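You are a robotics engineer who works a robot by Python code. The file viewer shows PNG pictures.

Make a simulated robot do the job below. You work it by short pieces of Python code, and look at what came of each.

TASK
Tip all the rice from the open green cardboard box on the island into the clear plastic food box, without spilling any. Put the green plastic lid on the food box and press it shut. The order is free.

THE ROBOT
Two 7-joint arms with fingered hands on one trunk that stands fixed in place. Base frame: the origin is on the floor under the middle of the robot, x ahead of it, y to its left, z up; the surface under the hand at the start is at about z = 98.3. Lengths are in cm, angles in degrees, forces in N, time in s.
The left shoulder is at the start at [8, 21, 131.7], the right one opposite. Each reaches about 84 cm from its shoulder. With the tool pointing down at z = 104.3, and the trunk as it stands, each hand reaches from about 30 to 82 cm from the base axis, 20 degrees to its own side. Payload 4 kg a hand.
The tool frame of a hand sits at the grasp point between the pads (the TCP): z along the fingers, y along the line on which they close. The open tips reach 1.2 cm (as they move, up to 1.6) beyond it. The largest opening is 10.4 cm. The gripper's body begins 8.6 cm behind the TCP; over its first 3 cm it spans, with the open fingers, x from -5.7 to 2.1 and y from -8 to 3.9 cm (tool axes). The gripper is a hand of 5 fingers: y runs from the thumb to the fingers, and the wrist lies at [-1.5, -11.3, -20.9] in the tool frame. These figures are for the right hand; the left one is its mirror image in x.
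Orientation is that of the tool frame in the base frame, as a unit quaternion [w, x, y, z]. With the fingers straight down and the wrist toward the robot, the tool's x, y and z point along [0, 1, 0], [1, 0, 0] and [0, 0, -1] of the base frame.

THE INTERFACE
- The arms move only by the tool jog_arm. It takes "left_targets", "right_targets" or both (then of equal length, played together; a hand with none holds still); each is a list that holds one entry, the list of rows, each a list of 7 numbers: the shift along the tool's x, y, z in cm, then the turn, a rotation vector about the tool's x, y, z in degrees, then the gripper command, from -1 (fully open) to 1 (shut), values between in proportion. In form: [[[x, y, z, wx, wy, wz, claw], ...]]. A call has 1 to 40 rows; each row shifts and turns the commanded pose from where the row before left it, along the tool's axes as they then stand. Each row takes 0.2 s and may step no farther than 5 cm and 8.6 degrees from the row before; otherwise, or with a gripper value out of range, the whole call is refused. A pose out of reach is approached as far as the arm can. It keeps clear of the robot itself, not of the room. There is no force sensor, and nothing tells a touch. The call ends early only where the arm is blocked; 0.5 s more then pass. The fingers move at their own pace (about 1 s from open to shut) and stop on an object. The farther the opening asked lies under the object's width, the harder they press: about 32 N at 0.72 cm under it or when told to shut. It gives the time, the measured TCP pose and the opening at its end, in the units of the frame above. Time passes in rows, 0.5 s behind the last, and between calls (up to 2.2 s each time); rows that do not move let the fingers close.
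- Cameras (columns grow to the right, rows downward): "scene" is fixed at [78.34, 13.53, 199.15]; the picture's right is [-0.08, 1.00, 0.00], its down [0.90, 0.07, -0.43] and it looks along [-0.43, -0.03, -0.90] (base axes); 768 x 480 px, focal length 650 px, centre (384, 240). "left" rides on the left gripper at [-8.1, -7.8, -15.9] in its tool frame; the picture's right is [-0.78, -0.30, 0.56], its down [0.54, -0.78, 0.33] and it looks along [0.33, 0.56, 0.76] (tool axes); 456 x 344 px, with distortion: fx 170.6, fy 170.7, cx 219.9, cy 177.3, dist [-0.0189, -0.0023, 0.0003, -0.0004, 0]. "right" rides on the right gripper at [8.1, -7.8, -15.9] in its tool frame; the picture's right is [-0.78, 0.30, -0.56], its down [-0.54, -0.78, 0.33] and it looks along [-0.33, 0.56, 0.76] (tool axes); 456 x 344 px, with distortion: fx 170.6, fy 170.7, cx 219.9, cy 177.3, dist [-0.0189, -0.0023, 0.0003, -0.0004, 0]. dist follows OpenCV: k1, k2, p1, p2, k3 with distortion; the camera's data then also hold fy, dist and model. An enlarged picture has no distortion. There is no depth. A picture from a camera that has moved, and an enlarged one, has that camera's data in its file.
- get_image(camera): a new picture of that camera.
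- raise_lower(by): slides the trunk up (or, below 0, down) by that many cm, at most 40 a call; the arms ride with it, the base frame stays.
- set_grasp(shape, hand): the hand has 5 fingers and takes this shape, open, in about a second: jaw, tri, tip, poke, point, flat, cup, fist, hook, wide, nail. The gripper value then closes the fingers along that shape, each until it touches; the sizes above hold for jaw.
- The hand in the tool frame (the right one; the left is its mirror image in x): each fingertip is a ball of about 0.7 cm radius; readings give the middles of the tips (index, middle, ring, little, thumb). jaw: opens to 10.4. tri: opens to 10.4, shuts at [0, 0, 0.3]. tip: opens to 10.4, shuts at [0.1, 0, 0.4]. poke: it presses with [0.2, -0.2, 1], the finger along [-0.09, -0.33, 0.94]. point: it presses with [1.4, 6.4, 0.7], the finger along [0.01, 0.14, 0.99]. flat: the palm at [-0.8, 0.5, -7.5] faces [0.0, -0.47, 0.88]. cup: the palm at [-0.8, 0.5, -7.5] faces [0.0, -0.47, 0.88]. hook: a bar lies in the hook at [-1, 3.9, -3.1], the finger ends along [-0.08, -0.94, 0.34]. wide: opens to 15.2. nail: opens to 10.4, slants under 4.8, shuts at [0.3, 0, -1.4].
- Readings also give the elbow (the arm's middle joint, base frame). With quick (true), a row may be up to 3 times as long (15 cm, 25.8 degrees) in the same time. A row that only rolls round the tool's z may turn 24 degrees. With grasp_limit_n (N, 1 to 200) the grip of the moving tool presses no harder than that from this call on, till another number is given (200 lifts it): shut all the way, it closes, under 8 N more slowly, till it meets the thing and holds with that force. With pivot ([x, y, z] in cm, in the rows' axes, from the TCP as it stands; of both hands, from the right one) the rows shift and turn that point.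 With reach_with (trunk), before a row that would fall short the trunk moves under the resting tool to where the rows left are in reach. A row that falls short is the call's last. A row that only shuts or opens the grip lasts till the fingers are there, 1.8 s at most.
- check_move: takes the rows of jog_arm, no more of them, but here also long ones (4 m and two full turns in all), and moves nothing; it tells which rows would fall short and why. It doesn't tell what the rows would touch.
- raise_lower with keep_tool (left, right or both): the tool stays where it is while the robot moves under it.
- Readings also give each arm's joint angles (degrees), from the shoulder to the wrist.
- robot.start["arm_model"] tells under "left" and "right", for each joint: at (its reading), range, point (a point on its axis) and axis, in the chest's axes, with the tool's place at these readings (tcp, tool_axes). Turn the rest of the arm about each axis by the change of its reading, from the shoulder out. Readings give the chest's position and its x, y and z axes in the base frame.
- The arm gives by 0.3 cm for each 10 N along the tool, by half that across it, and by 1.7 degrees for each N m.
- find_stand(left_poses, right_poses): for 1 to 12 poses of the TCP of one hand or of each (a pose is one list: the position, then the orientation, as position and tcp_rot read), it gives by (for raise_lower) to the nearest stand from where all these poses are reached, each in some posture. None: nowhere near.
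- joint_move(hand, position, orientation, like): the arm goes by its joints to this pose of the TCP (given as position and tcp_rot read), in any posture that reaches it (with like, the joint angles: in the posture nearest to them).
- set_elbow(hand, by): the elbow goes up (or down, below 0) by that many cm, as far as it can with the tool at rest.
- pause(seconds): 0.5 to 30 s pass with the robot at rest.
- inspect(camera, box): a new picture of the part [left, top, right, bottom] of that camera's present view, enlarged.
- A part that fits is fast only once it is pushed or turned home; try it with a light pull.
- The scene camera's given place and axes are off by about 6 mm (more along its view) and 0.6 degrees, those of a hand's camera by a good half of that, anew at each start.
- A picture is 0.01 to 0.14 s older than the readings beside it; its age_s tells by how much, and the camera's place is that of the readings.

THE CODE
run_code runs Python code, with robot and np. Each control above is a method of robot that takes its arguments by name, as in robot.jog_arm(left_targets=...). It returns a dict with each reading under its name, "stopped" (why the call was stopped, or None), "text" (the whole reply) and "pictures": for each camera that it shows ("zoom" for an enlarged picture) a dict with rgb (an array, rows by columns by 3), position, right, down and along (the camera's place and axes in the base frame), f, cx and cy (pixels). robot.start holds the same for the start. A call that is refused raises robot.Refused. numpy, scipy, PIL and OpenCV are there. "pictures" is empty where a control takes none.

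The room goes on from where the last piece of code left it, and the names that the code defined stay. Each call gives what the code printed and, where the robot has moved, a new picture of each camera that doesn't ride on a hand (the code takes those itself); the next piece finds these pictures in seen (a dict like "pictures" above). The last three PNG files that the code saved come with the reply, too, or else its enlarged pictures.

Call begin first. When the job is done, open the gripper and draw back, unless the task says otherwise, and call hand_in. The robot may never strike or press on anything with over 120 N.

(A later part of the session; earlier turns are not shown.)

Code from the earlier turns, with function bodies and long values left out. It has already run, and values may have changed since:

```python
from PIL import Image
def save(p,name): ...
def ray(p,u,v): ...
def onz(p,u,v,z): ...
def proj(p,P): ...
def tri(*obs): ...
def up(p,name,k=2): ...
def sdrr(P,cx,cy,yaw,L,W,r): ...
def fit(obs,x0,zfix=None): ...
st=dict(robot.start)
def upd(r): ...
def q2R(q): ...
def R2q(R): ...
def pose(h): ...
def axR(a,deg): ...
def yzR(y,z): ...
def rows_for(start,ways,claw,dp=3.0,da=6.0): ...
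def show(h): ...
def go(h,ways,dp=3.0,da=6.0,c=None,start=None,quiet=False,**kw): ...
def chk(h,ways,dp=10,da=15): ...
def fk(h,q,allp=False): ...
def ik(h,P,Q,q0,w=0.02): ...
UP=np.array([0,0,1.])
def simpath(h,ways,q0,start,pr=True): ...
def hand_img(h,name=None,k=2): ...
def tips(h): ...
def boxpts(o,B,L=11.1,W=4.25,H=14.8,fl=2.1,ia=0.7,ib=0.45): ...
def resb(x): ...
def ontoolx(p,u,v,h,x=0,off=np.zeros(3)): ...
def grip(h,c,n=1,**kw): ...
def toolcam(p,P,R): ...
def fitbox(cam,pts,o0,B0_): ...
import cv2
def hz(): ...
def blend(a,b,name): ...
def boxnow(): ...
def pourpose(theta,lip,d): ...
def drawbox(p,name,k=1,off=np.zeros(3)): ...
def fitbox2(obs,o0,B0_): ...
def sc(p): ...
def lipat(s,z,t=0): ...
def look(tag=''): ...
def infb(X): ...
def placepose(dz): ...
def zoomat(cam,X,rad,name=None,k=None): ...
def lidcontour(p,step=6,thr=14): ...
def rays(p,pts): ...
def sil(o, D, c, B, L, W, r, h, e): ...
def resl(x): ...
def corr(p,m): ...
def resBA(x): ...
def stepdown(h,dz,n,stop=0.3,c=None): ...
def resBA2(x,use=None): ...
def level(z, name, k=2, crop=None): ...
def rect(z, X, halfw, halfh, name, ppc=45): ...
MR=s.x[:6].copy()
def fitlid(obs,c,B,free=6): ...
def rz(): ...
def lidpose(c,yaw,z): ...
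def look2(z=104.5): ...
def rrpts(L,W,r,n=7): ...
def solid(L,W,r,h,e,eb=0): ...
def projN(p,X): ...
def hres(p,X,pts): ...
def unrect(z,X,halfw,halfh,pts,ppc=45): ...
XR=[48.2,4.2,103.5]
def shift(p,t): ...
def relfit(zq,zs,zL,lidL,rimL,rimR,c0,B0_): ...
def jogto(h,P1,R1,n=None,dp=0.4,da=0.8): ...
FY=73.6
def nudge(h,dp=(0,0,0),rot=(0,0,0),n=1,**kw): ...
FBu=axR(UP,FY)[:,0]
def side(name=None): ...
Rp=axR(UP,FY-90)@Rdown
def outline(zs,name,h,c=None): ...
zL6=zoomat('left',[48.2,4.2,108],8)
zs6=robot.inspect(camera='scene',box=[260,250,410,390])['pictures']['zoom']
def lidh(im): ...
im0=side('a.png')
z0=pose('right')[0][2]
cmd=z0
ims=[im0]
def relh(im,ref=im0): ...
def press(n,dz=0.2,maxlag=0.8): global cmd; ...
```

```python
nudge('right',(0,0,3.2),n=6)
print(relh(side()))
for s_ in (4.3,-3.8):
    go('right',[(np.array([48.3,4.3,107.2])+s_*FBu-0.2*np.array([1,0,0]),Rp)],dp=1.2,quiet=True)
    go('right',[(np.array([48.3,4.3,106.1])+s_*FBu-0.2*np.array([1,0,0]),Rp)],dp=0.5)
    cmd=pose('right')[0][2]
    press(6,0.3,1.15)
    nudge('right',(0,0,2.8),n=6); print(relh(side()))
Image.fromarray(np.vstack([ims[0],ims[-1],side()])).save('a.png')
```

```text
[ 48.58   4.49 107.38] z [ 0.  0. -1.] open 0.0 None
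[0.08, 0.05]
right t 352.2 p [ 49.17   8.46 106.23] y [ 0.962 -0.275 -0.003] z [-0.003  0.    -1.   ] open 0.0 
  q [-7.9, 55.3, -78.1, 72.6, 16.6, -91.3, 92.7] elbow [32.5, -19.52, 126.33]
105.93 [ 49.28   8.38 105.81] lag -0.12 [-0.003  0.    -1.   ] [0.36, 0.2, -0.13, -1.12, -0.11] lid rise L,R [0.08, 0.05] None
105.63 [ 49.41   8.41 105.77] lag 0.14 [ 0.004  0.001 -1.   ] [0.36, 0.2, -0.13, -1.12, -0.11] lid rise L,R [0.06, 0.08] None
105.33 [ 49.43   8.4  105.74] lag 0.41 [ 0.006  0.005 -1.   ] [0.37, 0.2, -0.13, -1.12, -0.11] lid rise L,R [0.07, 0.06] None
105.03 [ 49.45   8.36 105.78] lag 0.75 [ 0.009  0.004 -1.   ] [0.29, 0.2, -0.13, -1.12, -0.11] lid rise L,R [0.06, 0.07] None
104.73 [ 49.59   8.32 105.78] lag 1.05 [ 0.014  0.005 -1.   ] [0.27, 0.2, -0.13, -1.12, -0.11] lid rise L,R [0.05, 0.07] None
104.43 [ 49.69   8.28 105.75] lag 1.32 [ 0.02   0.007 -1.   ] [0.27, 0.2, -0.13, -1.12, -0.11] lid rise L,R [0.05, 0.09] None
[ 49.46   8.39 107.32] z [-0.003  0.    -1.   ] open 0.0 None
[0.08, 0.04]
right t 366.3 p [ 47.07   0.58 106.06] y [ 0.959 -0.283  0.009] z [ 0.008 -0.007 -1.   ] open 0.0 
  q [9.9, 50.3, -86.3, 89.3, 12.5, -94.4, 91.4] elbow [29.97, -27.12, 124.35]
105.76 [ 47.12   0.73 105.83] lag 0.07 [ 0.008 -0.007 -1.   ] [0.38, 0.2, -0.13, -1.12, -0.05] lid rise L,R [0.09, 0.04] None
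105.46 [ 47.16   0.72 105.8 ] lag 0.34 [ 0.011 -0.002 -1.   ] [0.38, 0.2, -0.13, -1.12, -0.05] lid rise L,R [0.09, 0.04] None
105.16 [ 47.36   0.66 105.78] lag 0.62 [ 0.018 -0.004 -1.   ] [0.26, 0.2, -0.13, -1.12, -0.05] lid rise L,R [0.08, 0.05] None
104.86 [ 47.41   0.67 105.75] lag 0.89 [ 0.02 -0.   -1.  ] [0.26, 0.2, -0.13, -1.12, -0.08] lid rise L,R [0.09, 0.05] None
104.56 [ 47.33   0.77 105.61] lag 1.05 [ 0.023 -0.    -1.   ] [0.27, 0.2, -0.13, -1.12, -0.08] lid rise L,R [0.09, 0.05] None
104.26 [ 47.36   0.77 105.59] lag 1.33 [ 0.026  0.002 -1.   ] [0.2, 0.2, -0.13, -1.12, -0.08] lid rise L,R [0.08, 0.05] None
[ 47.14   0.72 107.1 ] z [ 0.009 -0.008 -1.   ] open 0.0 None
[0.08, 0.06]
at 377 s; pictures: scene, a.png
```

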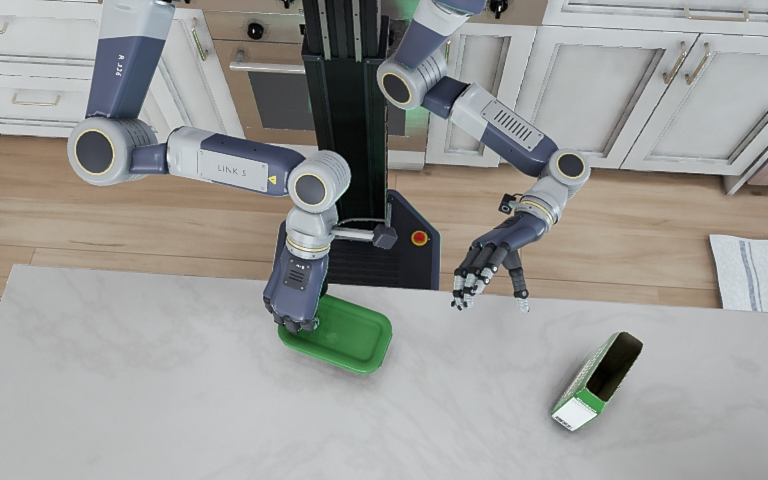

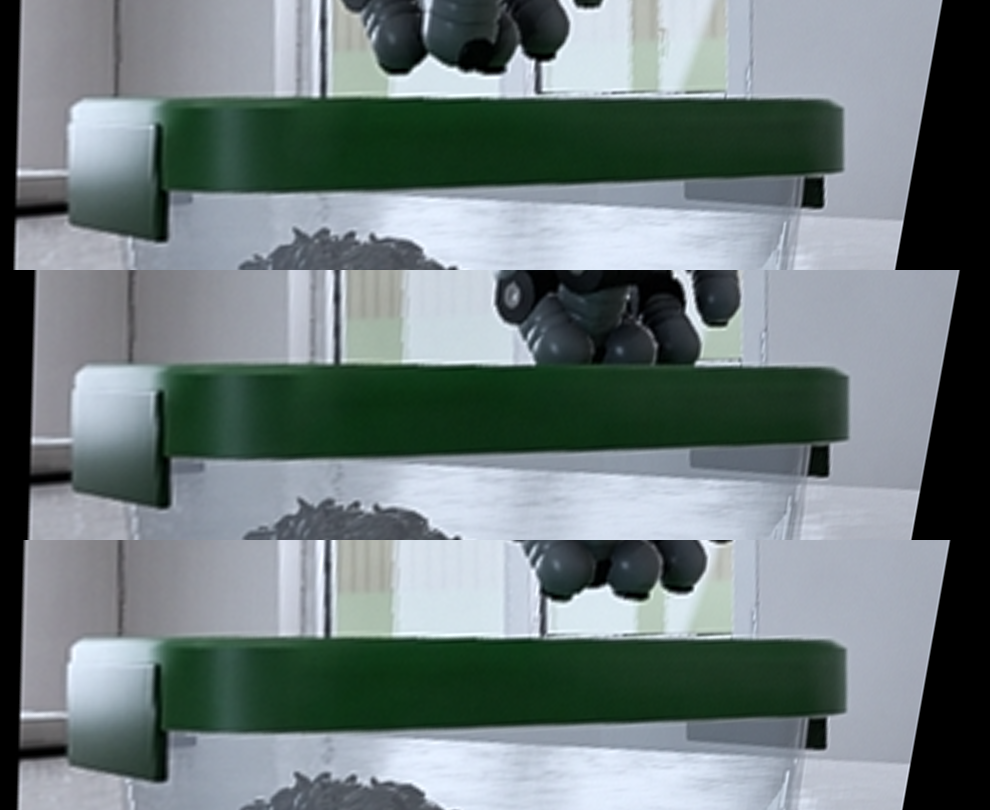

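```python
go('right',[(np.array([48.3,4.3,111.]),Rp)],dp=1.5,quiet=True)
grip('right',-1,3)
r=upd(robot.set_grasp(shape='wide',hand='right'))
grip('right',-0.62,4)
zq=rz();q=corr(zq,MR)
cl,Bl,dx,e=fitlid([(q,lidcontour(q))],np.array([48.3,4.2,103.6]),axR(UP,FY),[1,1,.01,.01,.01,3]);print(cl,dx,e)
go('right',[(np.array([cl[0],cl[1],107.5]),Rp),(np.array([cl[0],cl[1],104.65]),Rp)],dp=0.8)
up(rz(),'a.png');zL7=zoomat('left',XR,8); rect(zL7,[48.2,4.2,102.5],11,6,'c.png')
```

```text
right open 9.45 [[0.62, 5.82, 0.31], [-1.04, 5.88, 0.37], [-2.81, 6.05, -0.04], [-4.21, 5.62, -1.96], [-0.04, -5.89, 0.12]] None
right open 12.39 [[0.63, 6.75, -0.38], [-1.08, 6.83, -0.22], [-2.87, 7.01, -0.46], [-4.39, 6.6, -2.58], [-0.04, -6.85, -0.43]] None
[ 48.10579433   4.27529508 103.6000533 ] [-0.19  0.08  0.    0.   -0.   -0.87] 0.65
right t 392.7 p [ 48.14   4.14 104.76] y [ 0.962 -0.275 -0.003] z [-0.003  0.    -1.   ] open 12.32 
  q [2.0, 51.4, -83.3, 80.7, 14.0, -91.0, 92.5] elbow [31.47, -23.66, 125.0]
at 395 s; pictures: scene, a.png, c.png
```

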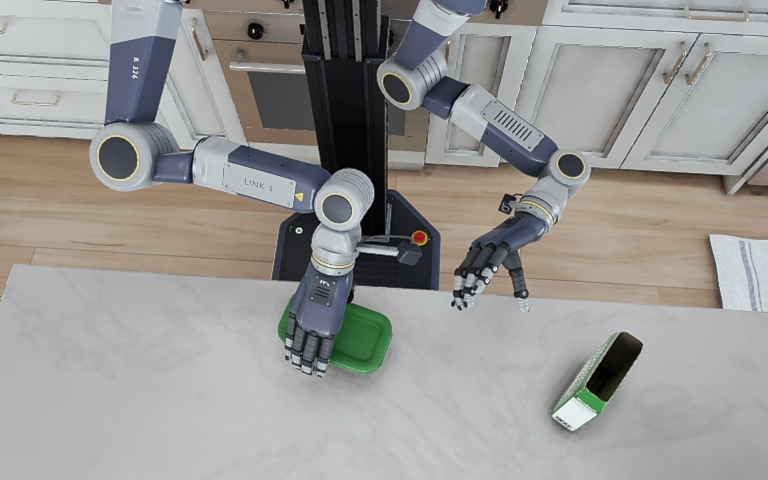

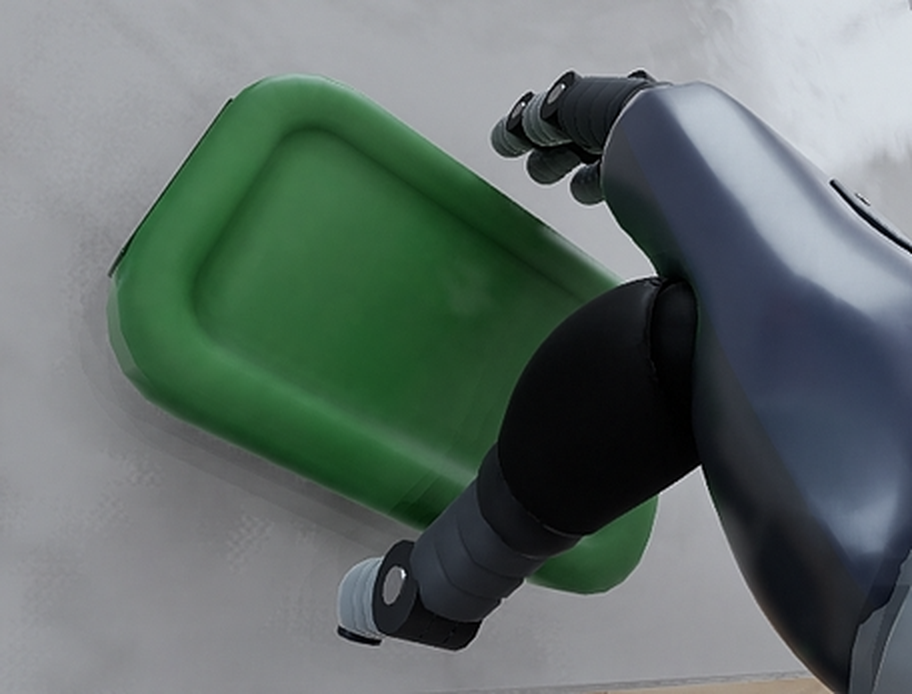

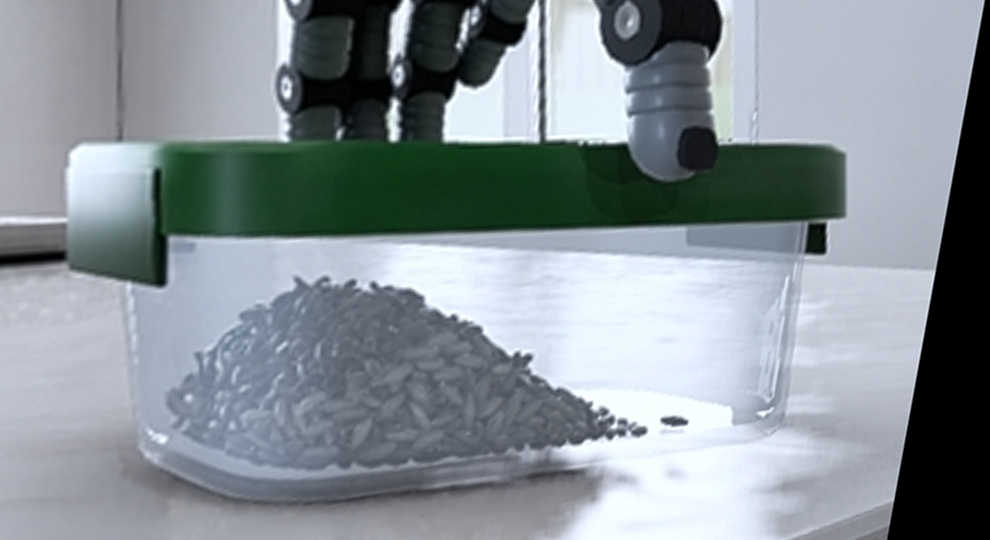

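```python
nudge('right',1.3*FBu+[0,0,-0.15],n=2)
grip('right',-0.4,3,grasp_limit_n=14)
grip('right',-0.17,5,grasp_limit_n=14)
fullbox=[255,5,325,139]
def side2(): return rect(robot.inspect(camera='left',box=fullbox)['pictures']['zoom'],[48.2,4.2,102],11,5,None)
i0=side2()
nudge('right',(0,0,0.8),n=6)
i1=side2()
Image.fromarray(np.vstack([i0,i1])).save('a.png')
```

```text
[ 48.35   5.39 104.51] z [-0.004 -0.001 -1.   ] open 12.32 None
right open 9.65 [[0.63, 5.66, 0.26], [-1.08, 5.53, 0.39], [-2.78, 5.43, -0.03], [-4.26, 5.01, -1.56], [-0.04, -5.76, 0.24]] None
right open 9.59 [[0.61, 5.59, 0.42], [-1.08, 5.53, 0.39], [-2.7, 5.4, -0.01], [-4.26, 5.01, -1.56], [0.05, -5.46, 0.34]] None
[ 48.58   5.42 105.34] z [-0.004  0.002 -1.   ] open 9.57 None
at 405 s; pictures: scene, a.png
```

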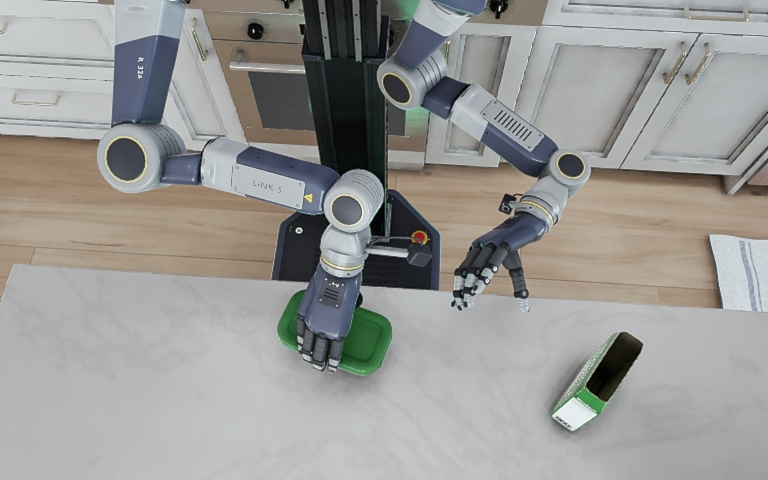

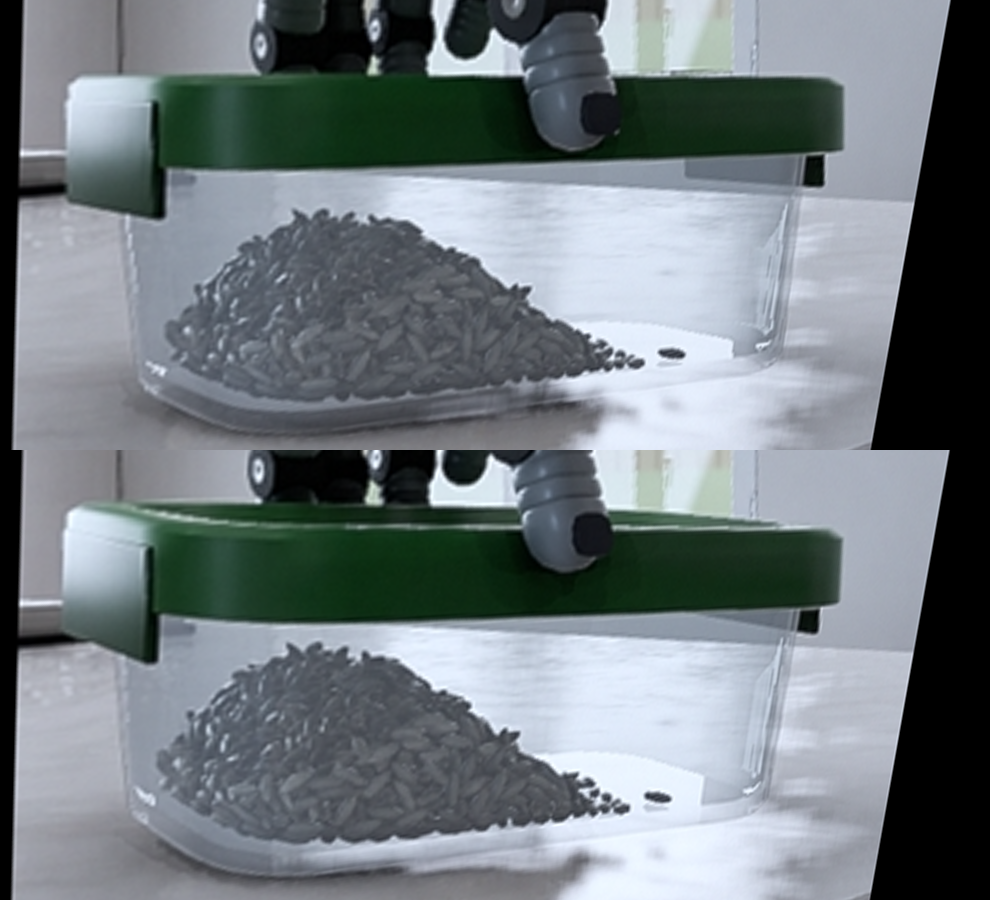

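```python
nudge('right',(0,0,-0.6),n=6)
grip('right',-0.5,4)
P,R=pose('right'); go('right',[(np.array([48.5,5.4,104.4]),Rp)],dp=0.3)
grip('right',-0.36,3,grasp_limit_n=18)
grip('right',-0.12,8,grasp_limit_n=18)
i0=side2()
nudge('right',(0,0,0.9),n=4)
i1=side2()
Image.fromarray(np.vstack([i0,i1])).save('a.png')
```

```text
[ 48.68   5.44 105.01] z [-0.002  0.003 -1.   ] open 9.48 None
right open 11.54 [[0.65, 6.44, 0.03], [-1.08, 6.4, 0.08], [-2.79, 6.37, -0.11], [-4.14, 5.56, -2.01], [0.0, -6.33, -0.04]] None
right t 412.0 p [ 48.41   5.48 104.47] y [ 0.958 -0.285  0.004] z [ 0.004  0.001 -1.   ] open 11.54 
  q [-1.5, 51.5, -81.7, 77.5, 13.5, -90.7, 93.4] elbow [31.47, -22.32, 124.77]
right open 10.12 [[0.67, 5.69, 0.33], [-1.06, 5.96, 0.39], [-2.77, 5.97, -0.01], [-4.38, 5.58, -1.8], [-0.04, -6.12, 0.14]] None
right open 9.48 [[0.58, 5.49, 0.38], [-1.08, 5.2, 0.41], [-2.81, 5.08, 0.12], [-4.25, 4.89, -1.54], [-0.02, -5.81, 0.18]] None
[ 48.52   5.52 105.32] z [ 0.006  0.002 -1.   ] open 9.54 None
at 420 s; pictures: scene, a.png
```

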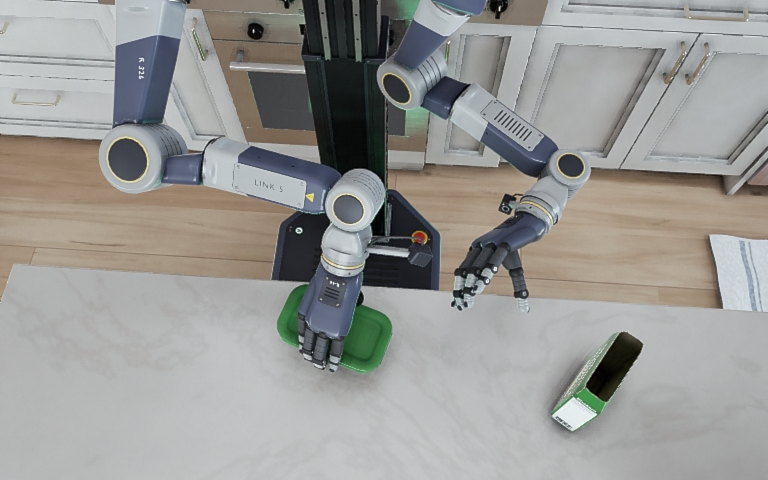

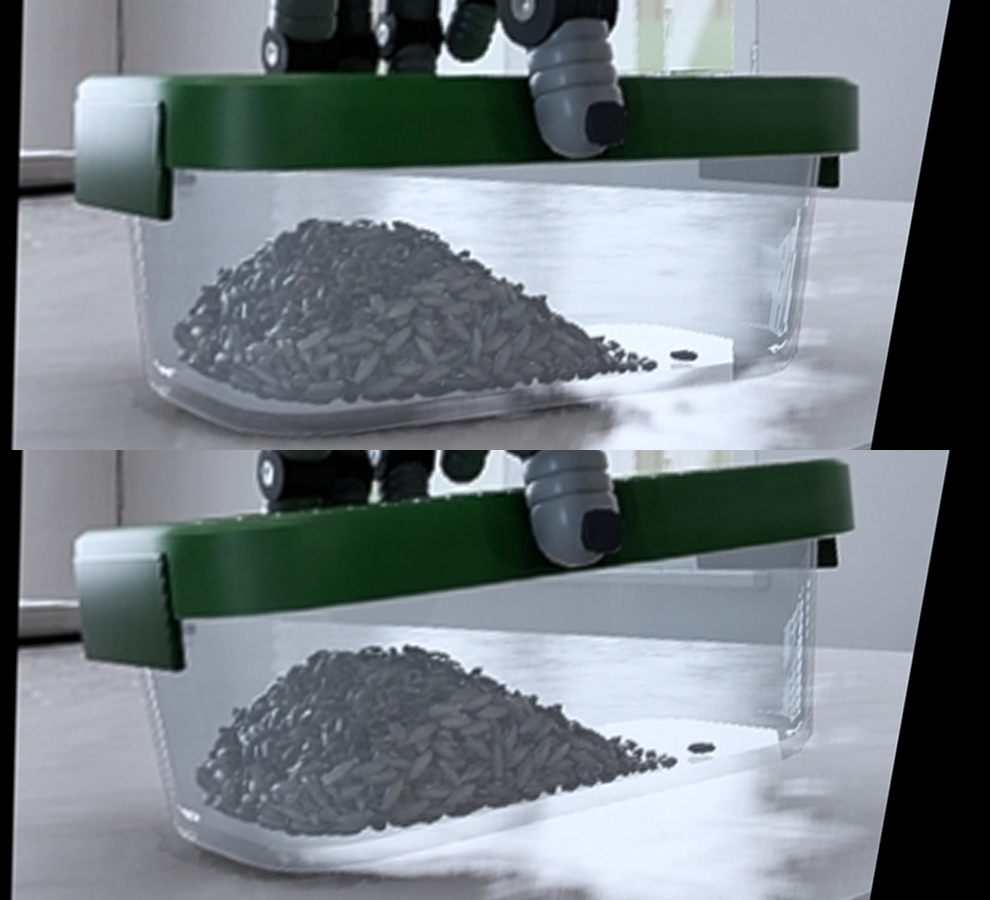

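```python
nudge('right',(0,0,-0.9),n=9)
i0=side2()
grip('right',-0.3,3,grasp_limit_n=5)
grip('right',-0.65,4)
P,R=pose('right')
go('right',[(P+[0,0,9],R),(np.array([47,-12,120.]),Rp)],dp=1.5)
i1=side2(); i2=side()
Image.fromarray(np.vstack([i0,i1,im0,i2])).save('a.png')
print(lidh(im0),lidh(i2))
zs8=robot.inspect(camera='scene',box=[200,250,500,440])['pictures']['zoom'];save(zs8,'b.png')
hand_img('right','r.png');
```

```text
[ 48.46   5.58 104.64] z [ 0.009  0.004 -1.   ] open 9.69 None
right open 9.3 [[0.64, 5.51, 0.41], [-1.16, 5.42, 0.37], [-2.83, 5.22, 0.01], [-4.27, 4.95, -1.49], [-0.05, -5.87, 0.18]] None
right open 12.41 [[0.52, 6.93, -0.38], [-1.13, 6.99, -0.17], [-2.8, 7.18, -0.6], [-4.24, 6.48, -2.48], [-0.03, -7.01, -0.39]] None
right t 432.3 p [ 46.98 -12.14 120.03] y [ 0.958 -0.285  0.002] z [ 0.003  0.002 -1.   ] open 12.41 
  q [33.4, 59.9, -75.7, 113.8, 26.7, -107.1, 73.8] elbow [28.5, -37.08, 128.29]
[(105.36, 103.23), (105.35, 103.26), (105.33, 103.56), (105.32, 102.9)] [(105.46, 103.32), (105.46, 103.34), (105.42, 103.63), (105.42, 103.68)]
at 436 s; pictures: scene, a.png, b.png, r.png
```

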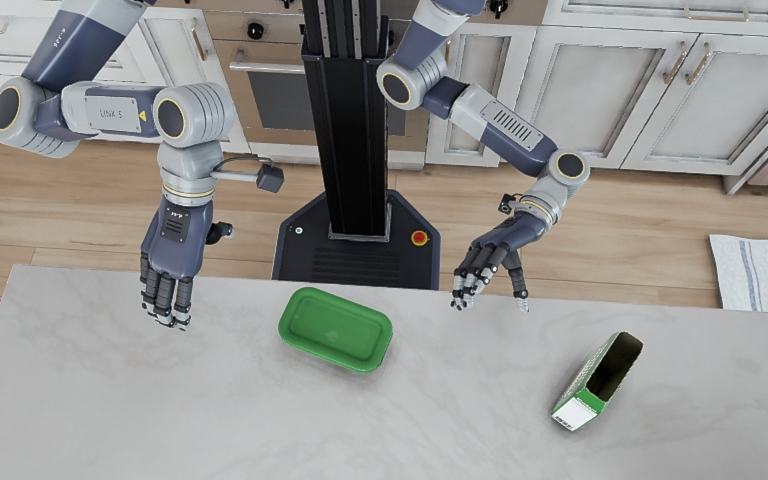

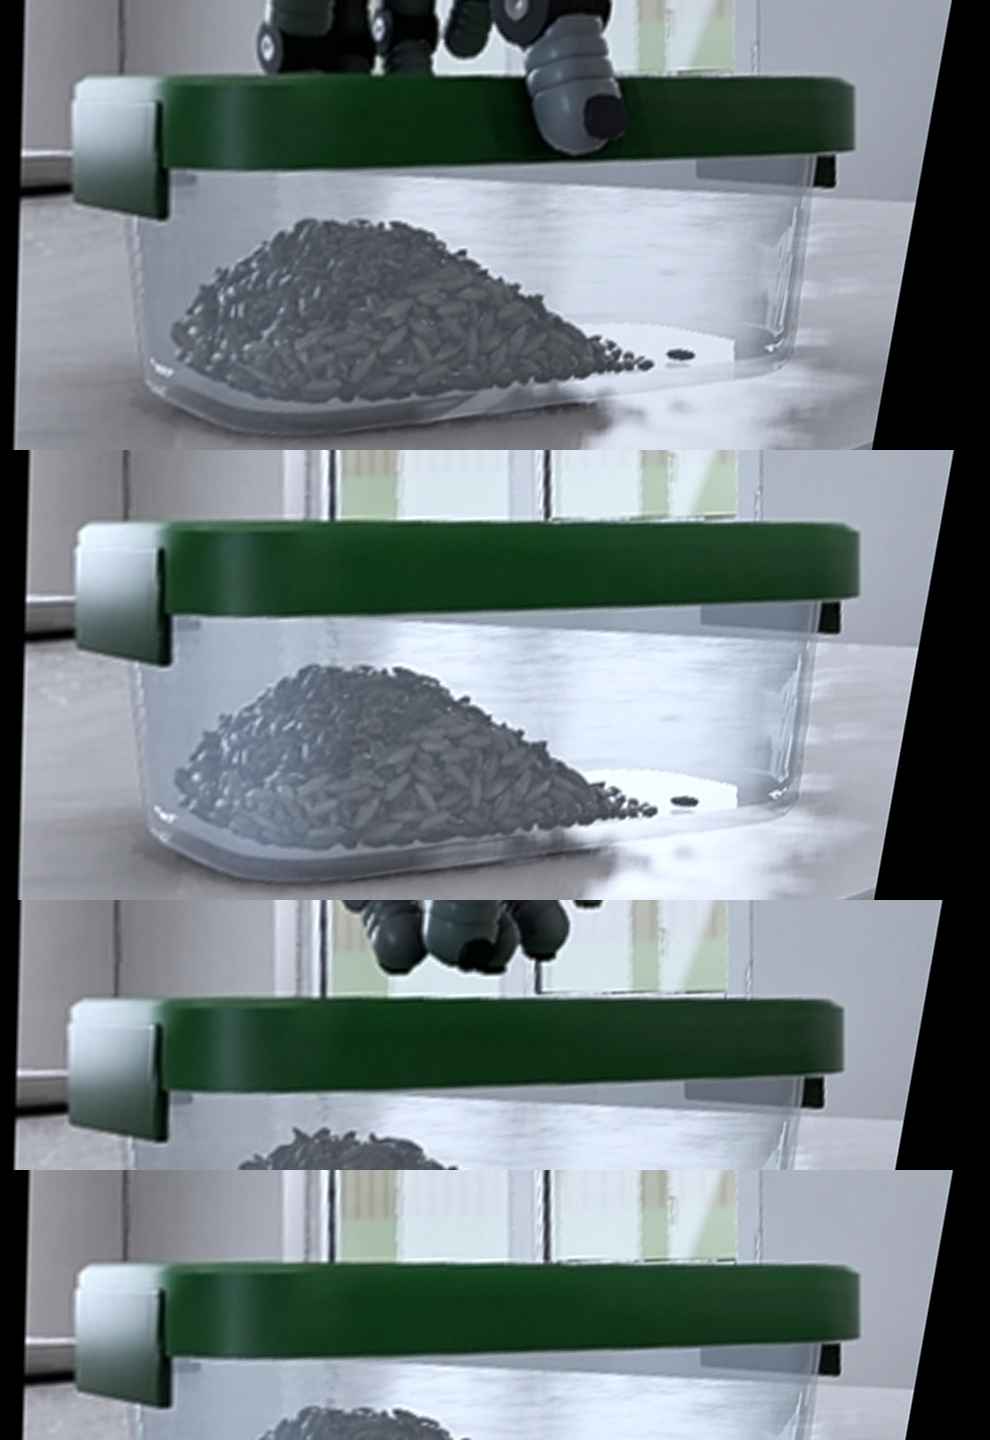

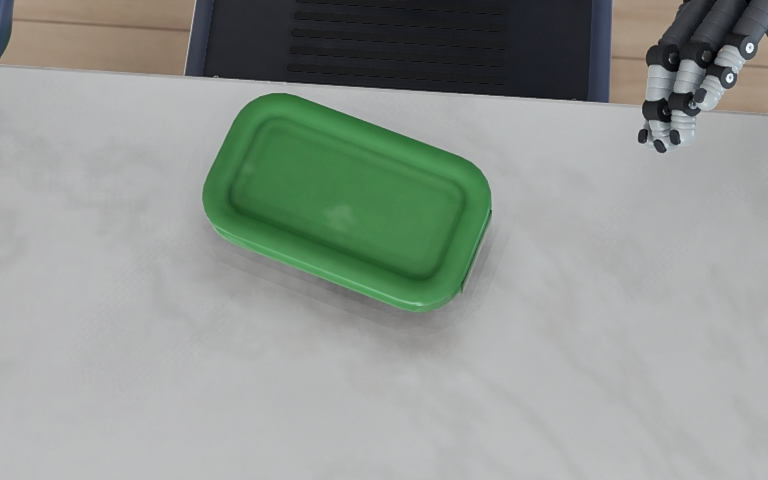

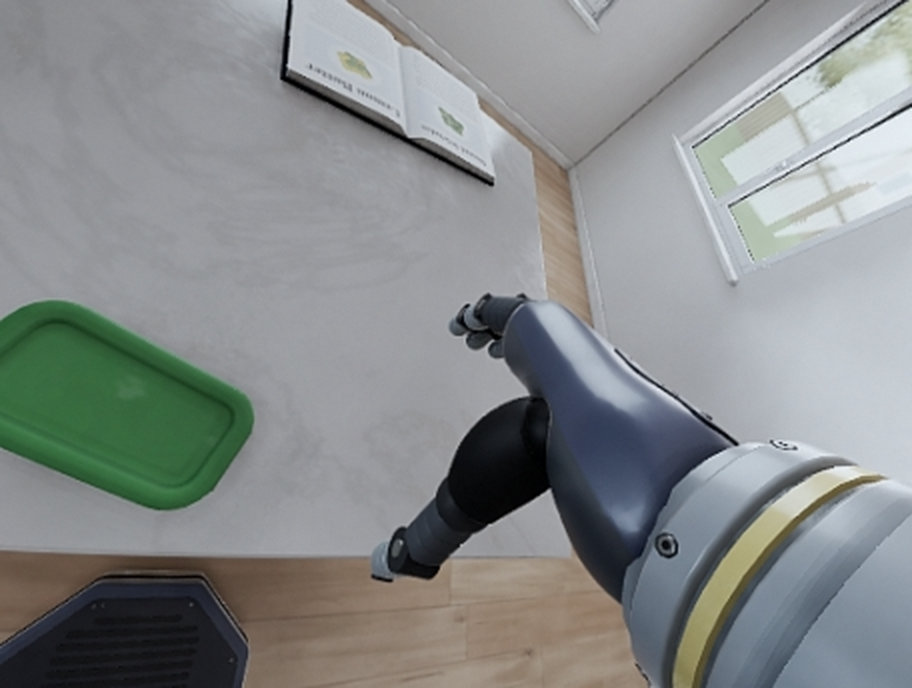

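```python
P,R=pose('left')
go('left',[(P+[-2,0,22],R)],dp=2.5)
go('right',[([46,-24,130],Rp)],dp=2.5,c=-1)
upd(robot.pause(seconds=2))
save(robot.inspect(camera='scene',box=[240,260,680,470])['pictures']['zoom'],'a.png')
save(robot.inspect(camera='scene',box=[540,310,680,440])['pictures']['zoom'],'b.png')
```

```text
left t 440.4 p [ 42.01  27.26 131.58] y [ 0.167 -0.872  0.461] z [ 0.939 -0.003 -0.345] open 9.65 
  q [76.5, 4.2, -24.1, 127.4, 87.7, -84.6, -103.5] elbow [7.42, 21.65, 113.77]
right t 443.1 p [ 46.22 -24.11 130.3 ] y [ 0.959 -0.284 -0.004] z [-0.004  0.002 -1.   ] open 15.17 
  q [57.9, 84.1, -67.5, 117.3, 59.0, -100.0, 65.2] elbow [22.41, -47.0, 139.74]
at 447 s; pictures: scene, a.png, b.png
```

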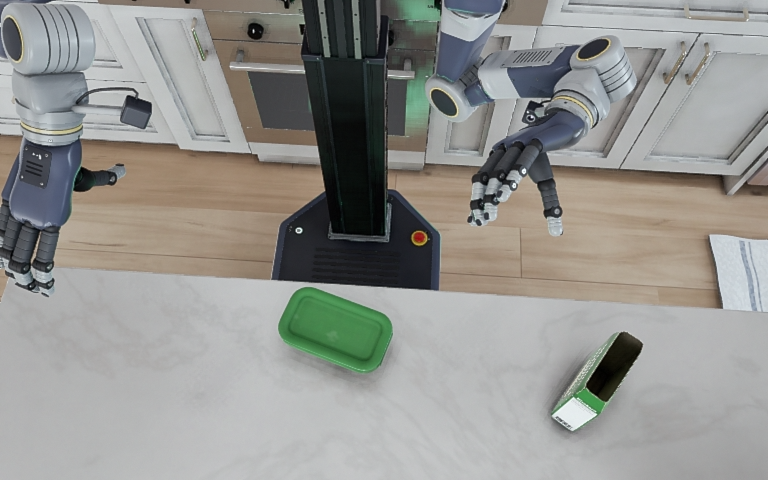

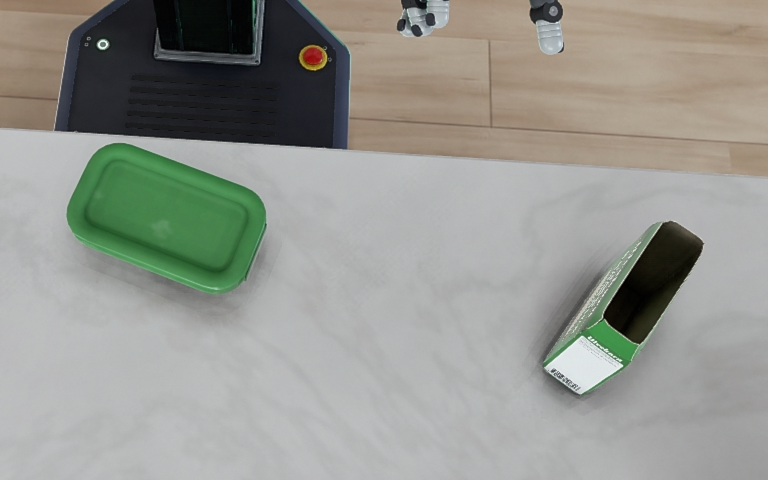

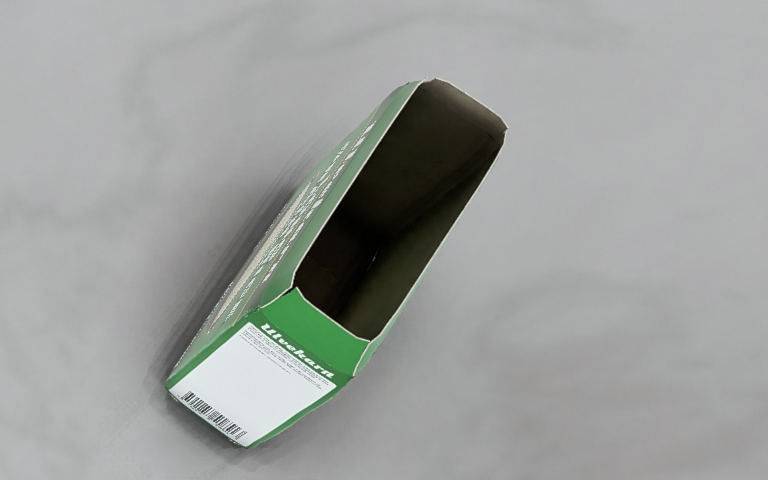

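Request:
hand_in()

```text
Handed in.
```

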